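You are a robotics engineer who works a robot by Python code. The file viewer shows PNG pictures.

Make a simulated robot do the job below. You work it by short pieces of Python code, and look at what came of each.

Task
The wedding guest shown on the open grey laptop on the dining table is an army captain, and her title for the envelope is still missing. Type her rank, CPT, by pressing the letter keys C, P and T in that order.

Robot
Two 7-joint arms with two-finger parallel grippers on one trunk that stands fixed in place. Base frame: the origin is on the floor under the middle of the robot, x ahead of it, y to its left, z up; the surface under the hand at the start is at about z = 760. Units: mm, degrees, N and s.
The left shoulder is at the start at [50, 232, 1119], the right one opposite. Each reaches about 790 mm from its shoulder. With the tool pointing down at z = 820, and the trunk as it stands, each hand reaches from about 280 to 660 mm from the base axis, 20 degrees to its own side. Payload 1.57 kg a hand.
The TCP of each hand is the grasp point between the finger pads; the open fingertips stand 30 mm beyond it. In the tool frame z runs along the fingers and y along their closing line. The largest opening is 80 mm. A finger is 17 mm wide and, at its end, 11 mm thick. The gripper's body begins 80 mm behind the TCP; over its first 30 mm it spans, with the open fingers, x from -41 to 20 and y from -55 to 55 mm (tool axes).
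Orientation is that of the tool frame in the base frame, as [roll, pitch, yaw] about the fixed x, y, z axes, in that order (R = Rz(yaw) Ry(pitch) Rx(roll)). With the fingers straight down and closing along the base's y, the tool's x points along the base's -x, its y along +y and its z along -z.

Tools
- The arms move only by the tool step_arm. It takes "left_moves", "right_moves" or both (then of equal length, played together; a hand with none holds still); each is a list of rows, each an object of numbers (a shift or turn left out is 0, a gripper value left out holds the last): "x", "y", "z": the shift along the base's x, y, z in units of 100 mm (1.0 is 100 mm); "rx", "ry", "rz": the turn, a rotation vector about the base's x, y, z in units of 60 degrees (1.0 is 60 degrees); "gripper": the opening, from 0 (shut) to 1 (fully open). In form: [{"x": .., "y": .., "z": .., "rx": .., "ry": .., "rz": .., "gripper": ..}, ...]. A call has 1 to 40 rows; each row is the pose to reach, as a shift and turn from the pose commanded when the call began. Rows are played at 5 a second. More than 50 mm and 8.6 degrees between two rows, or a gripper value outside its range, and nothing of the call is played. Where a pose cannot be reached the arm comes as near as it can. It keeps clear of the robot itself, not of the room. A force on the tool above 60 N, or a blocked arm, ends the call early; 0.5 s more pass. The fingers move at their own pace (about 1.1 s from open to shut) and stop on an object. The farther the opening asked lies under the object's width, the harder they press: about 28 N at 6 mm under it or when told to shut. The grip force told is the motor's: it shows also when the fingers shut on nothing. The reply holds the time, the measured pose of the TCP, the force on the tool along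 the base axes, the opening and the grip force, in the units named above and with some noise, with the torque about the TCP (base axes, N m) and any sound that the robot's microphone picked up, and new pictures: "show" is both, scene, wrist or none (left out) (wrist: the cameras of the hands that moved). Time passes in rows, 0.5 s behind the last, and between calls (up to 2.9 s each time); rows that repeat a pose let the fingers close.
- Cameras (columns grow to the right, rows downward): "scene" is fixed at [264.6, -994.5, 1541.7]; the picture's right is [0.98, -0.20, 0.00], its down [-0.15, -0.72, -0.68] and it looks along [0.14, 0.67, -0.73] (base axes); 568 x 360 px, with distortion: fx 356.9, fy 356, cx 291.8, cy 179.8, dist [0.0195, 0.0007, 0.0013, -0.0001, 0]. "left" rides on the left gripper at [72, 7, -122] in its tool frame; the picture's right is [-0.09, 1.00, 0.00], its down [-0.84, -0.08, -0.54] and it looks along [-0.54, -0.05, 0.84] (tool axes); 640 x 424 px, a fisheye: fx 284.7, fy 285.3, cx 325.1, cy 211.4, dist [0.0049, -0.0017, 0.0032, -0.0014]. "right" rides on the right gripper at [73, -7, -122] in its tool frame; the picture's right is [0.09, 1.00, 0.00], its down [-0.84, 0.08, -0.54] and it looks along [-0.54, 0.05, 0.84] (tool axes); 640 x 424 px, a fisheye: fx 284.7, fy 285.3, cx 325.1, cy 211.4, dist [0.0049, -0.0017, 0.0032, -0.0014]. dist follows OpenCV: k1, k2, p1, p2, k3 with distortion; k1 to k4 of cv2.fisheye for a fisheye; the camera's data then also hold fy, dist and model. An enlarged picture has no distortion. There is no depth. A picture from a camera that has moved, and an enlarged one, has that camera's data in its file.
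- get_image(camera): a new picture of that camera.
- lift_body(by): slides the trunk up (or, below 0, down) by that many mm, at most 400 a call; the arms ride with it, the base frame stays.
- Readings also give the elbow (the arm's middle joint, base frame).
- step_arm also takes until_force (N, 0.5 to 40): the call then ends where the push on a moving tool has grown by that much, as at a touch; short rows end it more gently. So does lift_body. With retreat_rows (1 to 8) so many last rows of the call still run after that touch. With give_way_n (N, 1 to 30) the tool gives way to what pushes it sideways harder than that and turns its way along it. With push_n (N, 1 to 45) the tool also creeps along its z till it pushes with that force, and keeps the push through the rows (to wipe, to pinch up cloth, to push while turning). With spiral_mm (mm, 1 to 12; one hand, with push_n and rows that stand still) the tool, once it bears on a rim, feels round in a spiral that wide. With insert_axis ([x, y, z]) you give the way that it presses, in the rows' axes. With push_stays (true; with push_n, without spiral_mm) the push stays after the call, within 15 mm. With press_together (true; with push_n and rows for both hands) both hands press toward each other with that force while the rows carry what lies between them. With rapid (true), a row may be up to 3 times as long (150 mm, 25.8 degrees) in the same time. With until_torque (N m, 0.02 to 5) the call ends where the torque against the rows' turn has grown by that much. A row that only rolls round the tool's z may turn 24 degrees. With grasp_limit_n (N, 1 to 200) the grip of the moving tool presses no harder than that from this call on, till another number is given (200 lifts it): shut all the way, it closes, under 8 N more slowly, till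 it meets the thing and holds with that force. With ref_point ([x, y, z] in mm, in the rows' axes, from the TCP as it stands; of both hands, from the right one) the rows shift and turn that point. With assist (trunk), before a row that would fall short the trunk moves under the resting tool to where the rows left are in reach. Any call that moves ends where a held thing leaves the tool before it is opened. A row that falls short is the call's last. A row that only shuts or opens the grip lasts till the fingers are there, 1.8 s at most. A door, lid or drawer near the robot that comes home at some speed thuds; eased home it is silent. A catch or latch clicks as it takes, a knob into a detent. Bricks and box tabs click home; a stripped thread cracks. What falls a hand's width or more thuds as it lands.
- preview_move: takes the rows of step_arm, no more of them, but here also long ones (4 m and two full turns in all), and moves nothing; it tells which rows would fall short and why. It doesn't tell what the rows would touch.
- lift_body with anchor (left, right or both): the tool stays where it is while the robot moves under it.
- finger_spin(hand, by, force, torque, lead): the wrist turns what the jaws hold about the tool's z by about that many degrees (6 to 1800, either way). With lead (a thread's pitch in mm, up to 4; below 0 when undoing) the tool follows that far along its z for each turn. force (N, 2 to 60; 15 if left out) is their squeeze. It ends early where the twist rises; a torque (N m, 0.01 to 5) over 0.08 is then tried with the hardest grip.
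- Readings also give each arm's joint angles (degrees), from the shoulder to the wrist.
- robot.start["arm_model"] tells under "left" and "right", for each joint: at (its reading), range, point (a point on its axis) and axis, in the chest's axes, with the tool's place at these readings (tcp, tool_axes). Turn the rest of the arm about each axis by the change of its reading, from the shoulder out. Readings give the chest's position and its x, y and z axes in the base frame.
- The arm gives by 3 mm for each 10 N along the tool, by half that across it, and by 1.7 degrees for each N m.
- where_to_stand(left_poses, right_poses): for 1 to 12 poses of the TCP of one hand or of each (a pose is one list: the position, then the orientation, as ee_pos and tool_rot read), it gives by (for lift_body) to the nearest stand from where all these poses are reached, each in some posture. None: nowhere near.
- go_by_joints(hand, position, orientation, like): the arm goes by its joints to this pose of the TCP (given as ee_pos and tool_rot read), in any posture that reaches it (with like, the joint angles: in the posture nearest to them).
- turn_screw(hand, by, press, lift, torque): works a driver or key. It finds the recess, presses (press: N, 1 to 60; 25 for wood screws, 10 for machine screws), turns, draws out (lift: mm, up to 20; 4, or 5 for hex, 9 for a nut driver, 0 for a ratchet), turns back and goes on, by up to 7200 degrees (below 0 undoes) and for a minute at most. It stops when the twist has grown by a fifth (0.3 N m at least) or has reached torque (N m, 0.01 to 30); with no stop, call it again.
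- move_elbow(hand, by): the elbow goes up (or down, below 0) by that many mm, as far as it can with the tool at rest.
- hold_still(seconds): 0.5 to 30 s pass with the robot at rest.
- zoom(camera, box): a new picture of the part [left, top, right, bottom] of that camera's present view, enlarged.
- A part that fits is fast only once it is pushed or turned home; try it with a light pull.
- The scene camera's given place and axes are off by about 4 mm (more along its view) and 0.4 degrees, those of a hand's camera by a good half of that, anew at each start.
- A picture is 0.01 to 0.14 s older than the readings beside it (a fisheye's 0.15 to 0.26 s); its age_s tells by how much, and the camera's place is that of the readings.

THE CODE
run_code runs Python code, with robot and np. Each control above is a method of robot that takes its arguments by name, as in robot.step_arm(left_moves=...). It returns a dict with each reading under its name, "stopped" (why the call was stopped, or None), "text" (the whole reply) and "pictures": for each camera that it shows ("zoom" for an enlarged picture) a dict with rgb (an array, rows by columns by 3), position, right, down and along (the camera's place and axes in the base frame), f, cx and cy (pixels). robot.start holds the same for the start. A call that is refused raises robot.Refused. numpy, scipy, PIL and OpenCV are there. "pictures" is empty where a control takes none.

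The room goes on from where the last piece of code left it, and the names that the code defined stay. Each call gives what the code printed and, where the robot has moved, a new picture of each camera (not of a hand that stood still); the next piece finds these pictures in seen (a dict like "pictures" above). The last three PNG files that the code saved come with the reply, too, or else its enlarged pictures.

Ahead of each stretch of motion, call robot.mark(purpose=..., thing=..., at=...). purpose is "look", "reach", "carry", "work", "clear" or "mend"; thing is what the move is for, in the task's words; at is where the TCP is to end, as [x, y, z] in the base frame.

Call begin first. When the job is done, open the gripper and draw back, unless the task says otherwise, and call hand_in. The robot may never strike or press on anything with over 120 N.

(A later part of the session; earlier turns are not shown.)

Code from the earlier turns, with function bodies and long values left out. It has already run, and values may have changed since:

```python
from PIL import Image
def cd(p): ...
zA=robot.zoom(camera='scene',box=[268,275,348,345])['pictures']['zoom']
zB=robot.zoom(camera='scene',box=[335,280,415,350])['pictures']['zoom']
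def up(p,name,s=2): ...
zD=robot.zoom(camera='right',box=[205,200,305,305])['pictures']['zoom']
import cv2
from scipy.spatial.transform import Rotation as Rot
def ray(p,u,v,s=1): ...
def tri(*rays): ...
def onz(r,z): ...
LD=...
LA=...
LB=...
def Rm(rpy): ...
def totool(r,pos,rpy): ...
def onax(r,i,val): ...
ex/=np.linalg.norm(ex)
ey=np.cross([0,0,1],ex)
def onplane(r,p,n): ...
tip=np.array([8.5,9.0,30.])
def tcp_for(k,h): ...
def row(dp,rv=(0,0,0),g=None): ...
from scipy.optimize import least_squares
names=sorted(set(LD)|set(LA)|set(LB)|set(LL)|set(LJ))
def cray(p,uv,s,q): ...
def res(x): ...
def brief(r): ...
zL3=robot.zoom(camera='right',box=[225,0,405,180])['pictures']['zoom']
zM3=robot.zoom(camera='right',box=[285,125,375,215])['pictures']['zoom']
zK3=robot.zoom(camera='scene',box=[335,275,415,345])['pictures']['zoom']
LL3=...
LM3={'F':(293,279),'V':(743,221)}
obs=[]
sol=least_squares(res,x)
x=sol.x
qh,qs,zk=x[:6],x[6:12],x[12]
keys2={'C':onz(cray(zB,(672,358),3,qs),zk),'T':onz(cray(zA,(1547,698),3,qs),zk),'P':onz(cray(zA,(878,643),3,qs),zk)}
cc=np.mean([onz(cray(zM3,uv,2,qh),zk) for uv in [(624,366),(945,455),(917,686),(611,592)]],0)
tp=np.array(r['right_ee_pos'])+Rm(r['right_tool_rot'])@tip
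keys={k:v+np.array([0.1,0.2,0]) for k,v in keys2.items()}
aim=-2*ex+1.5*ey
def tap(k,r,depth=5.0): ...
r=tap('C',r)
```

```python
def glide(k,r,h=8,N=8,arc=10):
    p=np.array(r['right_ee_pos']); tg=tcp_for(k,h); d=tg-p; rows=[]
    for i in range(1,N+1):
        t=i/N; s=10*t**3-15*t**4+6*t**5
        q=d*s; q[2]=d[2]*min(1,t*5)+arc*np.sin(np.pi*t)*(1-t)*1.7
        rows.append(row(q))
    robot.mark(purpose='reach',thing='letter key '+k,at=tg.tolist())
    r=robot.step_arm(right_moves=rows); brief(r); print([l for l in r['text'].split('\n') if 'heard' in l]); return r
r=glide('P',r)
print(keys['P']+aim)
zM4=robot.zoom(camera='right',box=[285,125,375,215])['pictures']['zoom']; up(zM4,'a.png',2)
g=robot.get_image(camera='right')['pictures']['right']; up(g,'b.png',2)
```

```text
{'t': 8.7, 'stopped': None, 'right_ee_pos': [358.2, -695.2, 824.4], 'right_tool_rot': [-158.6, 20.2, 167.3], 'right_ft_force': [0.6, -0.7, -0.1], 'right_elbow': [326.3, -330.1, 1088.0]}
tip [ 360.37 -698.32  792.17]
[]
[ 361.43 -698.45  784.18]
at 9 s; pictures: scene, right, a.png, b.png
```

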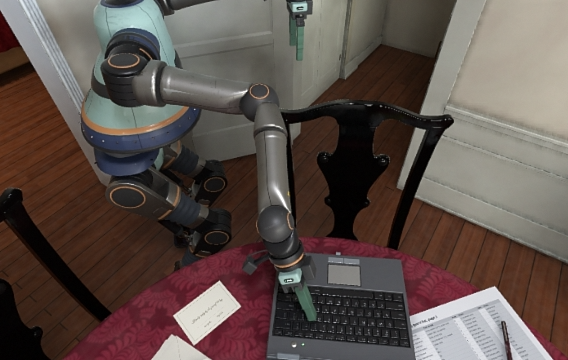

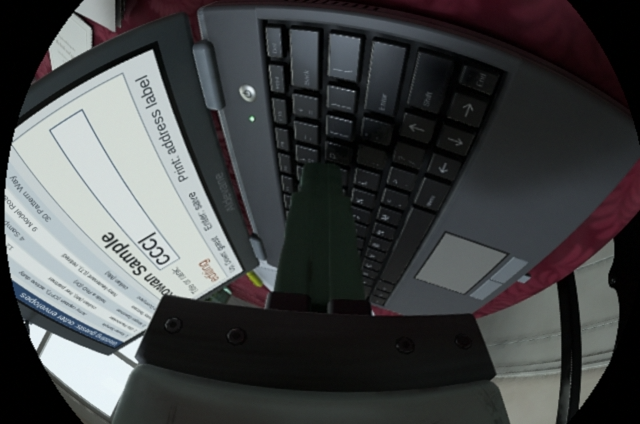

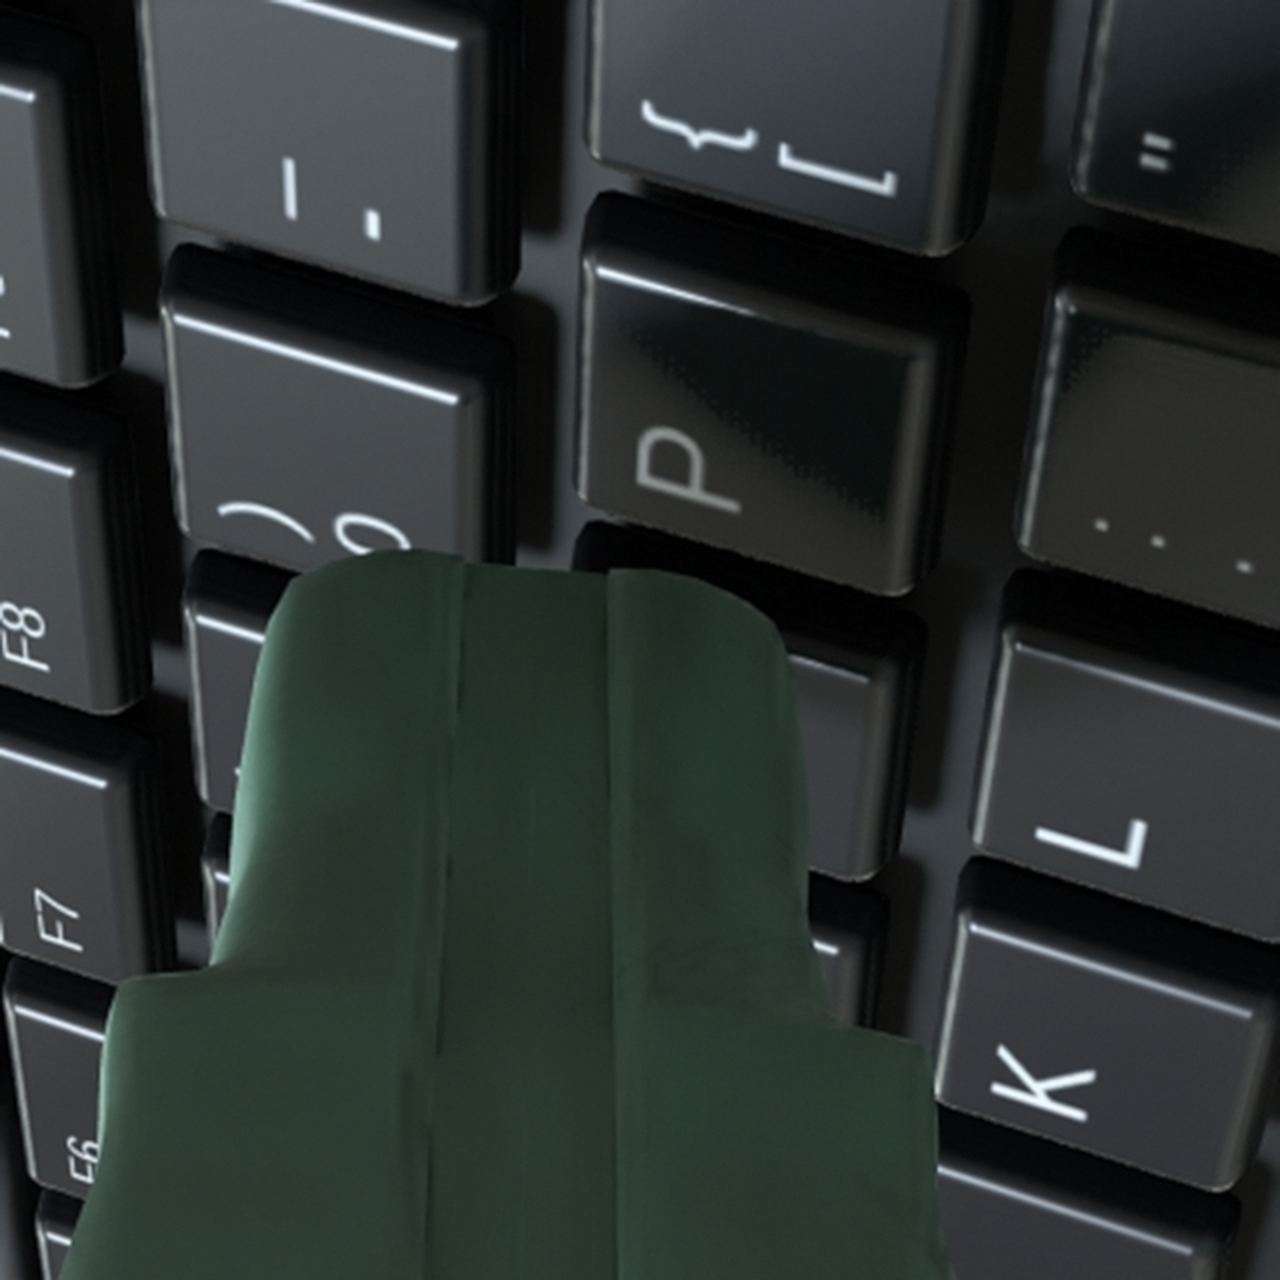

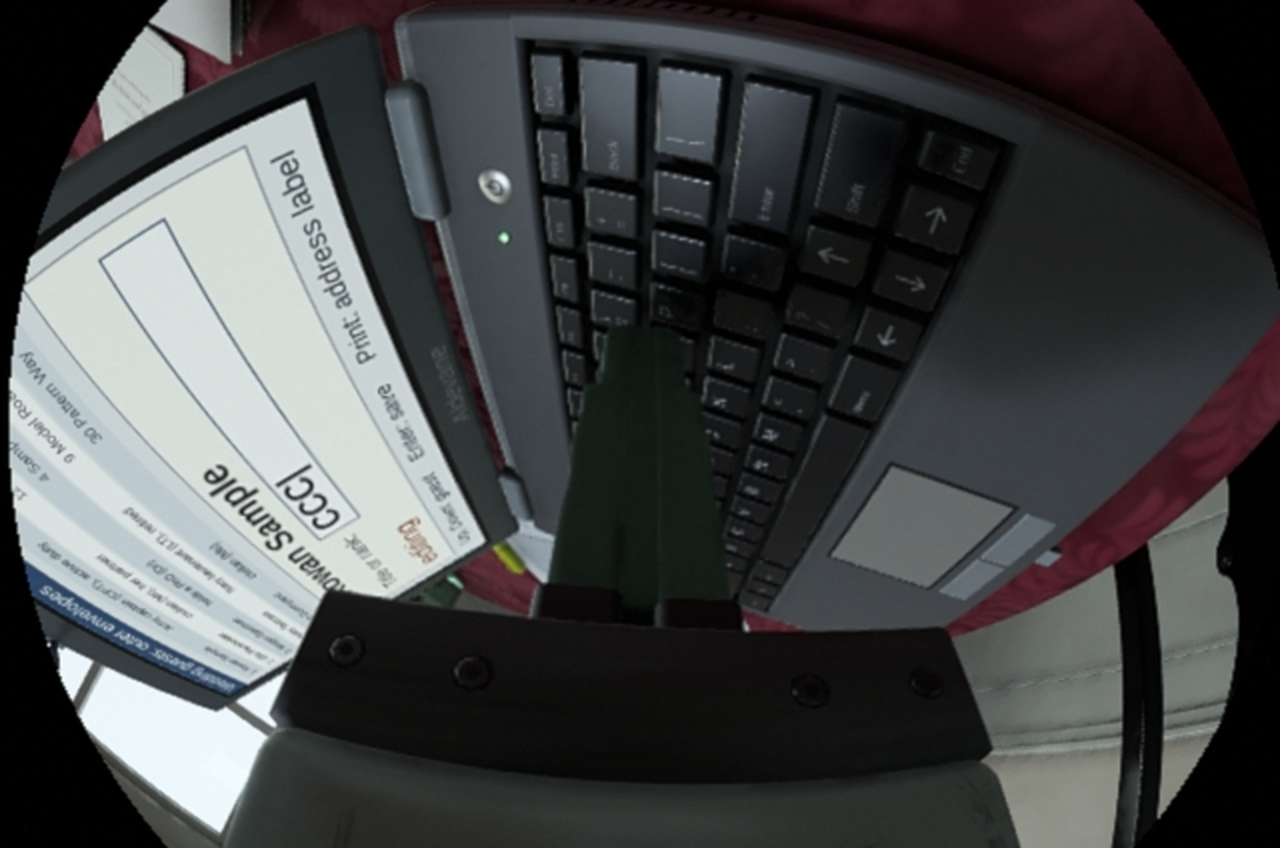

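```python
r=robot.hold_still(seconds=0.5); brief(r)
zM5=robot.zoom(camera='right',box=[285,125,375,215])['pictures']['zoom']
def proj(p,X,q,s):
    C=np.array([p['right'],p['down'],p['along']]).T
    v=Rot.from_rotvec(C@np.radians(q[3:])).inv().apply(X-(p['position']+C@q[:3])); c=C.T@v
    return (int((p['cx']+p['f']*c[0]/c[2]+.5)*s),int((p['cy']+p['f']*c[1]/c[2]+.5)*s))
def overlay(p,k,r,name):
    im=cv2.resize(p['rgb'],None,fx=2,fy=2)
    tp=np.array(r['right_ee_pos'])+Rm(r['right_tool_rot'])@tip; tp[2]=zk
    cv2.circle(im,proj(p,keys[k],qh,2),8,(0,255,0),2); cv2.circle(im,proj(p,tp,qh,2),8,(255,0,0),2)
    Image.fromarray(im).save(name)
overlay(zM5,'P',r,'a.png')
```

```text
{'t': 9.2, 'stopped': None, 'right_ee_pos': [358.4, -695.2, 824.6], 'right_tool_rot': [-158.6, 20.2, 167.3], 'right_ft_force': [0.2, -0.3, 0.8], 'right_elbow': [326.3, -330.1, 1088.0]}
tip [ 360.57 -698.32  792.37]
at 9 s; pictures: scene, a.png
```

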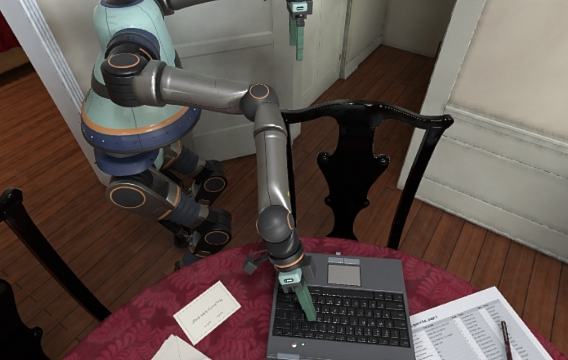

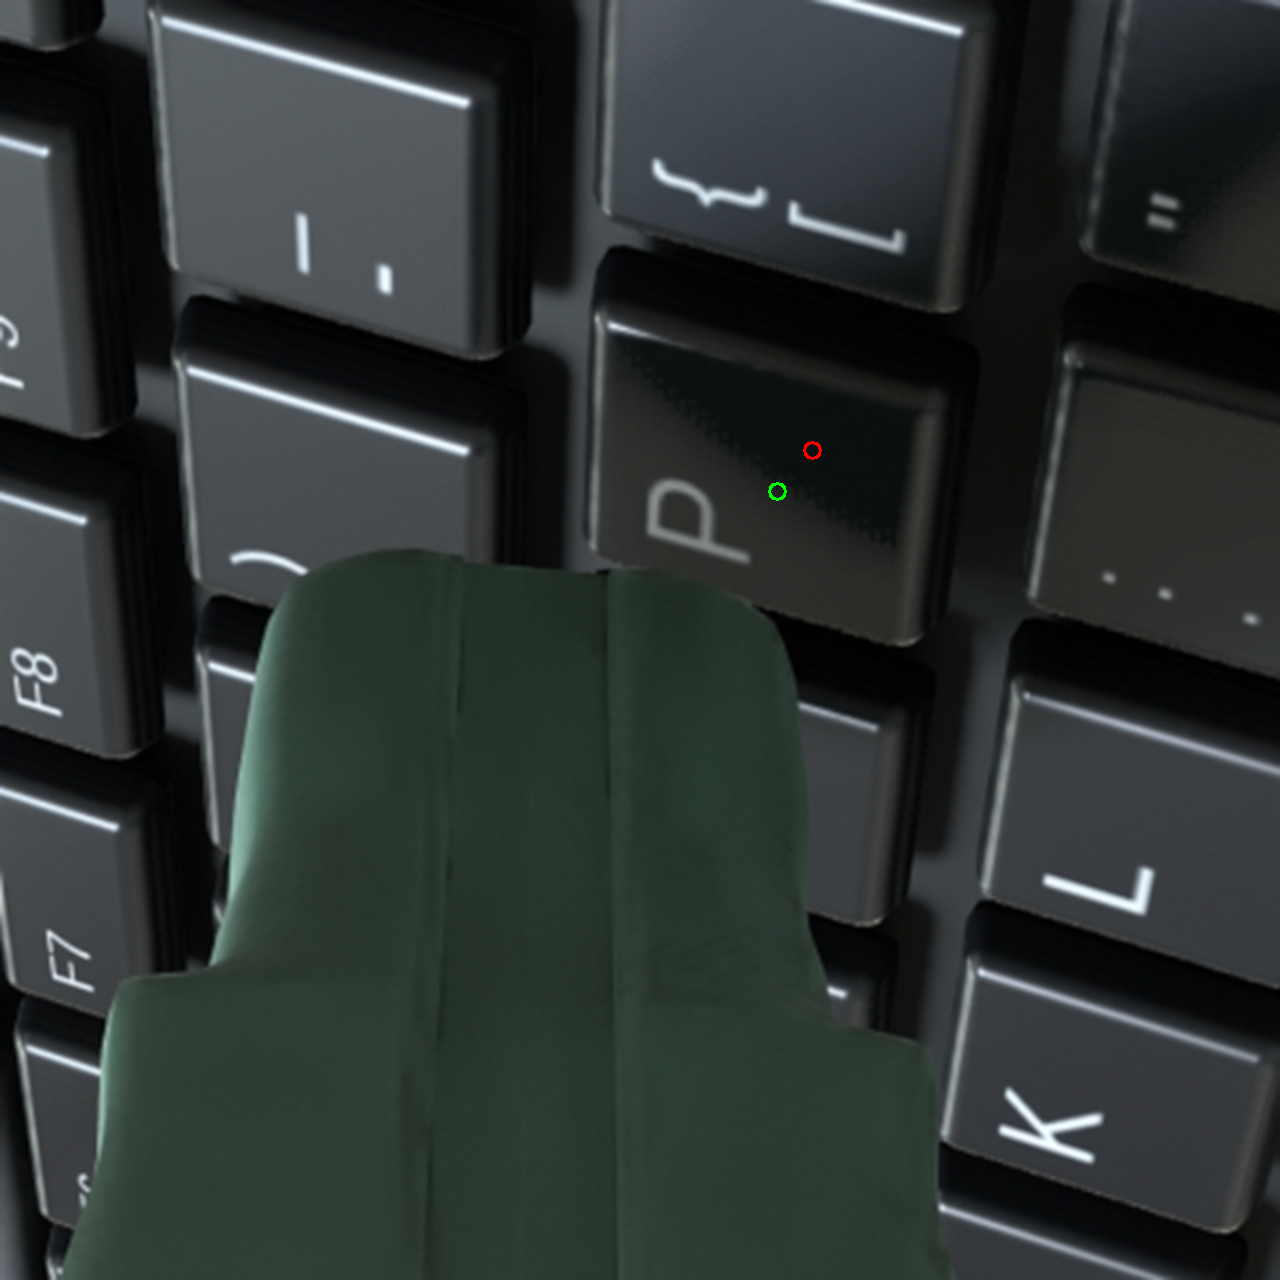

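```python
def qtap(k,r,depth=4.5):
    z0=r['right_ee_pos'][2]
    rows=[row([0,0,tcp_for(k,h)[2]-z0]) for h in (2,-depth,9)]
    robot.mark(purpose='work',thing='letter key '+k,at=tcp_for(k,-3).tolist())
    r=robot.step_arm(right_moves=rows); brief(r); print([l for l in r['text'].split('\n') if 'heard' in l]); return r
r=qtap('P',r)
g=robot.get_image(camera='right')['pictures']['right']; up(g,'b.png',2)
```

```text
{'t': 10.3, 'stopped': None, 'right_ee_pos': [360.5, -694.7, 825.3], 'right_tool_rot': [-158.5, 20.1, 167.4], 'right_ft_force': [0.3, 0.1, -0.6], 'right_elbow': [325.1, -330.7, 1090.1]}
tip [ 362.61 -697.86  793.07]
['heard: click']
at 10 s; pictures: scene, b.png
```

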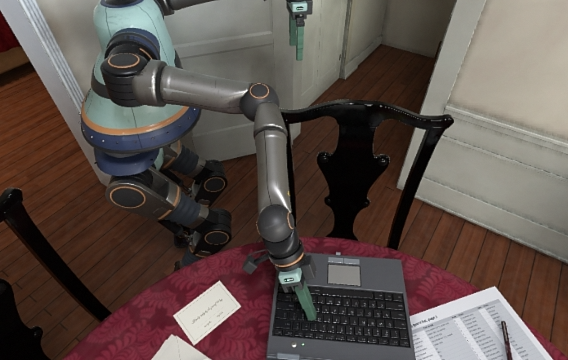

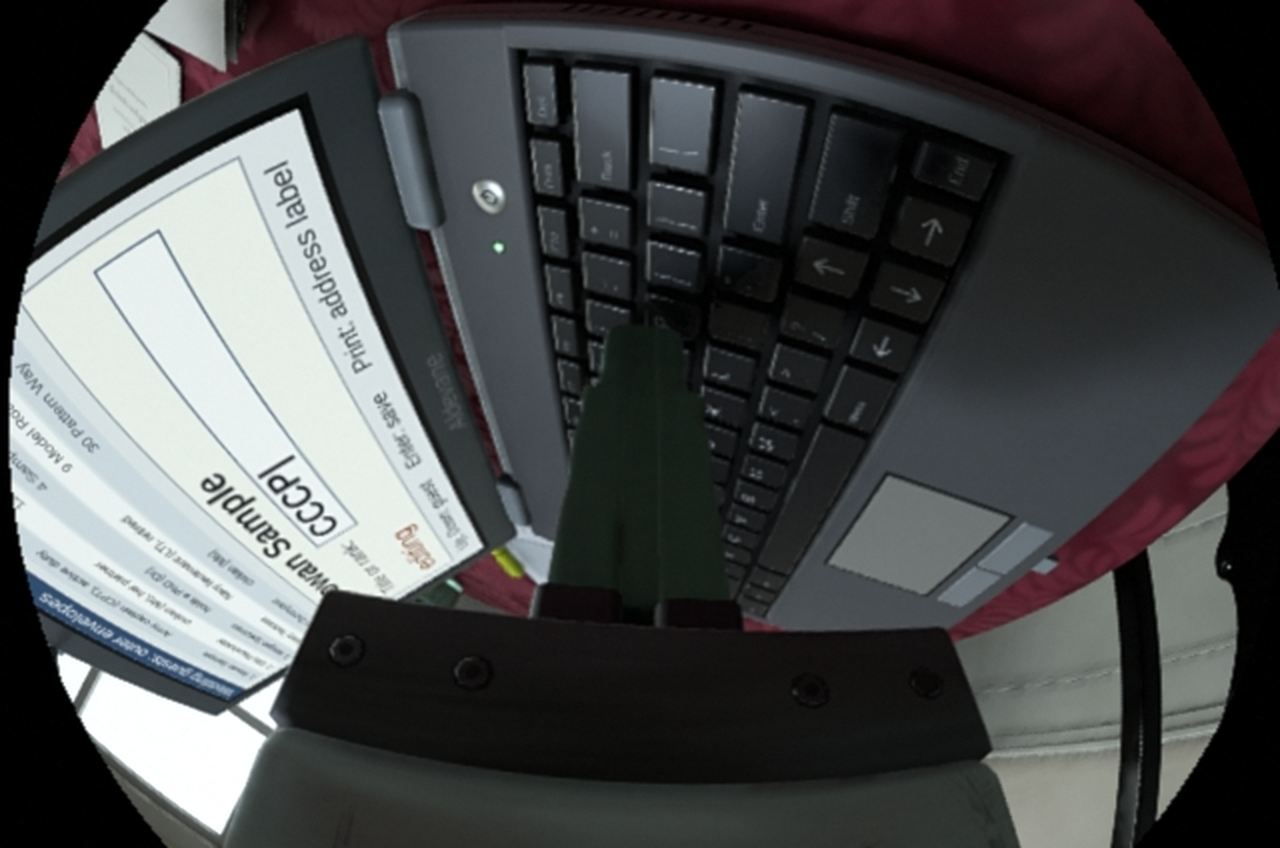

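```python
r=glide('T',r,N=7,arc=5)
tp=np.array(r['right_ee_pos'])+Rm(r['right_tool_rot'])@tip
e=tp-keys['T']-aim; print(e@ex,e@ey)
if max(abs(e@ex),abs(e@ey))<2.5: r=qtap('T',r)
g=robot.get_image(camera='right')['pictures']['right']; up(g,'b.png',2)
```

```text
{'t': 12.0, 'stopped': None, 'right_ee_pos': [445.6, -721.3, 822.8], 'right_tool_rot': [-158.6, 20.1, 167.2], 'right_ft_force': [-0.7, 0.5, 0.3], 'right_elbow': [306.9, -369.2, 1067.9]}
tip [ 447.71 -724.41  790.56]
[]
-2.3468041787409115 -0.4095151133556896
{'t': 13.0, 'stopped': None, 'right_ee_pos': [445.3, -722.1, 827.1], 'right_tool_rot': [-158.6, 20.2, 167.4], 'right_ft_force': [-1.1, -0.2, 0.4], 'right_elbow': [307.0, -367.5, 1075.5]}
tip [ 447.47 -725.22  794.87]
['heard: click']
at 13 s; pictures: scene, right, b.png
```

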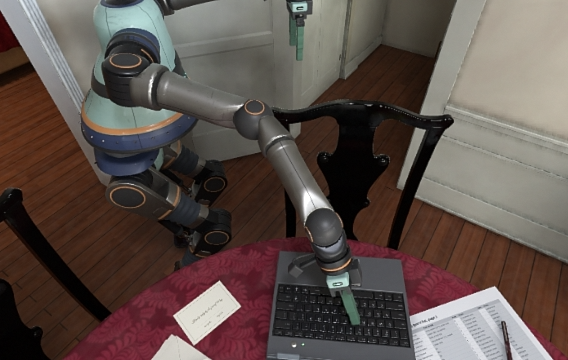

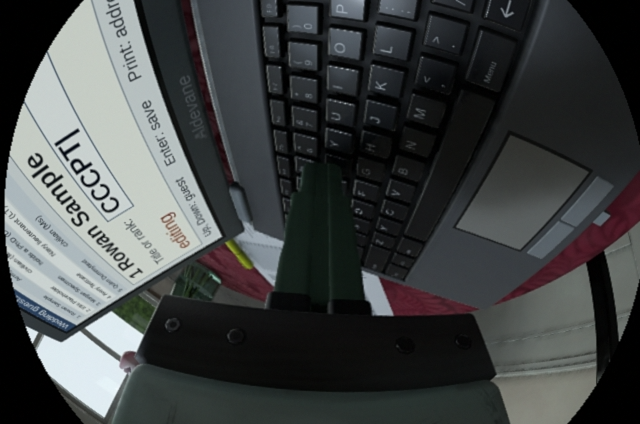

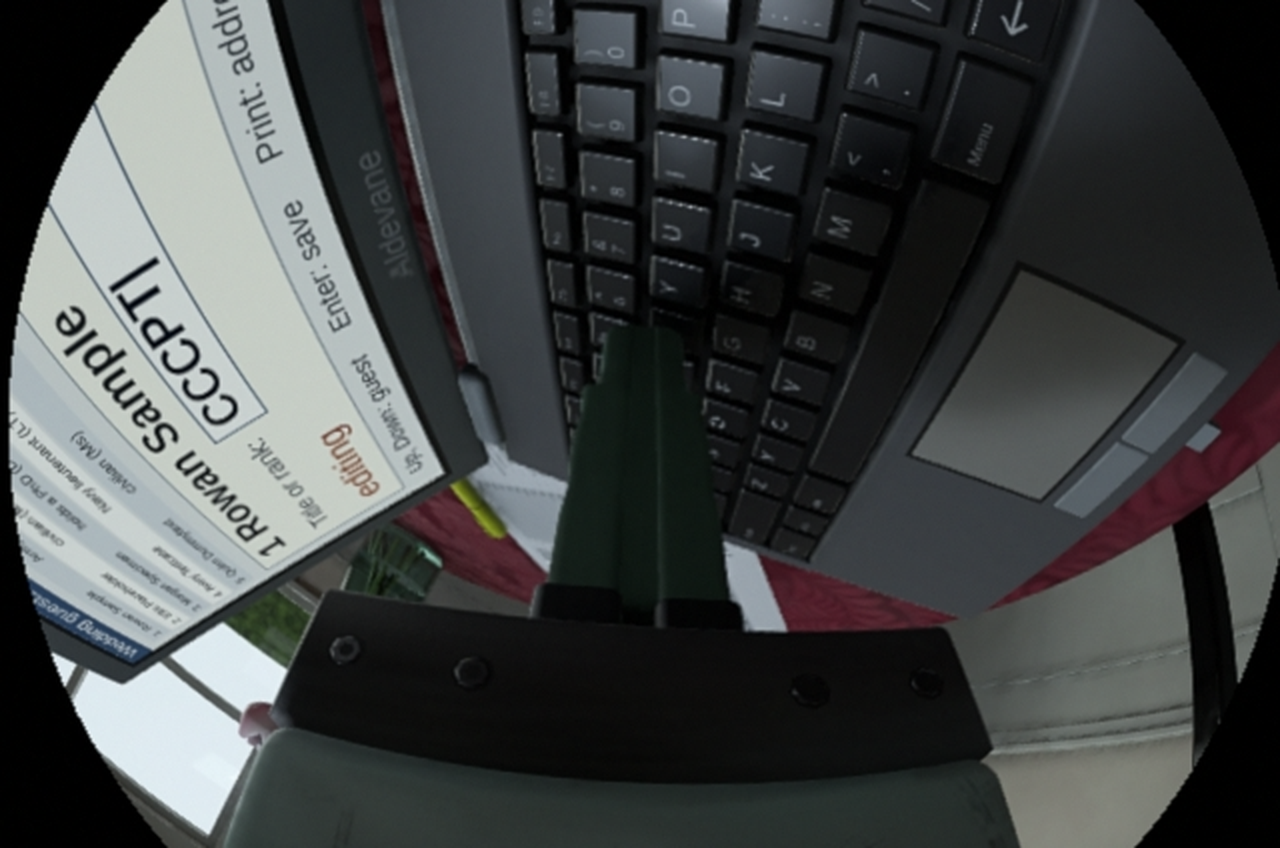

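```python
p=np.array(r['right_ee_pos']); d=np.array([-70,70,140.]); N=9; rows=[]
for i in range(1,N+1):
    t=i/N; s=0.5-0.5*np.cos(np.pi*t)
    q=d*s**1.4; q[2]=d[2]*s
    rows.append(row(q,g=float(np.clip((i-3)/5,0,1))))
robot.mark(purpose='clear',thing='laptop',at=(p+d).tolist())
r=robot.step_arm(right_moves=rows); brief(r); print(r['right_width'],[l for l in r['text'].split('\n') if 'heard' in l])
g=robot.get_image(camera='right')['pictures']['right']; up(g,'b.png',2)
```

```text
{'t': 15.1, 'stopped': None, 'right_ee_pos': [376.2, -652.7, 965.6], 'right_tool_rot': [-158.3, 19.9, 167.6], 'right_ft_force': [-0.3, -0.1, -0.2], 'right_elbow': [336.8, -275.5, 1167.6]}
tip [ 378.18 -655.93  933.37]
79.5 []
at 15 s; pictures: scene, right, b.png
```

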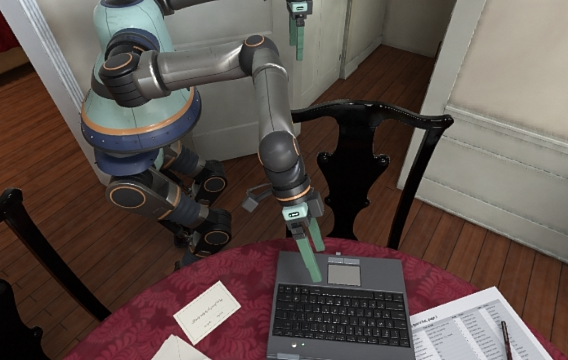

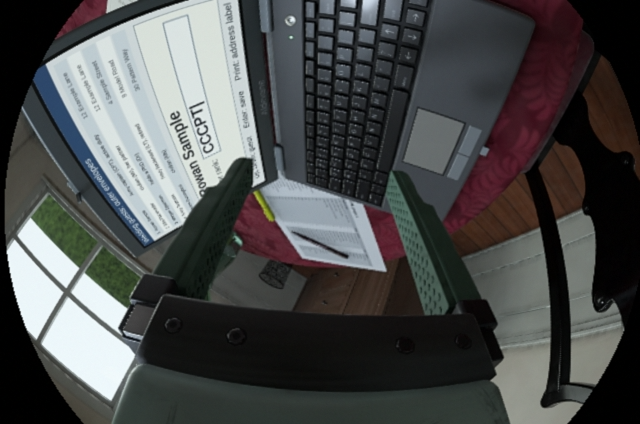

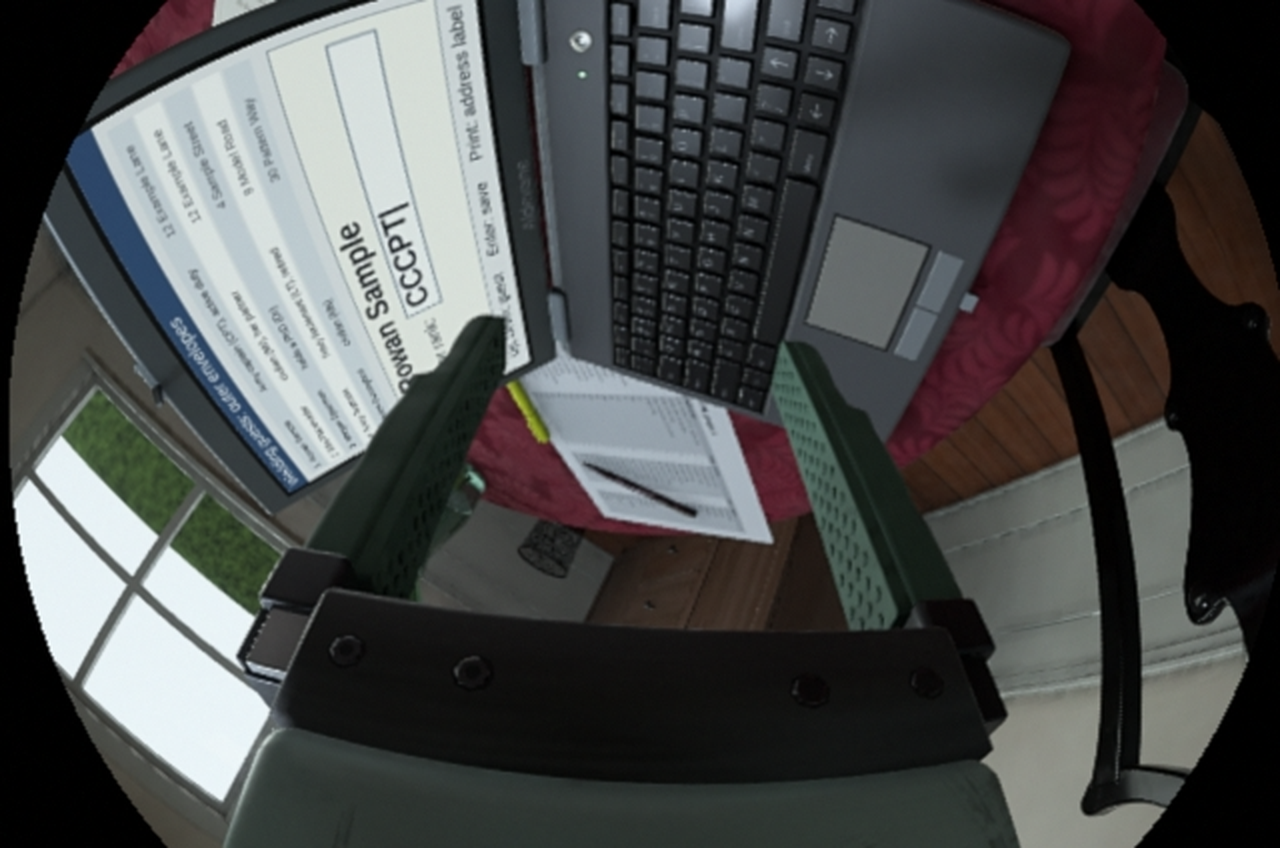

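Request:
hand_in()

```text
Handed in.
```

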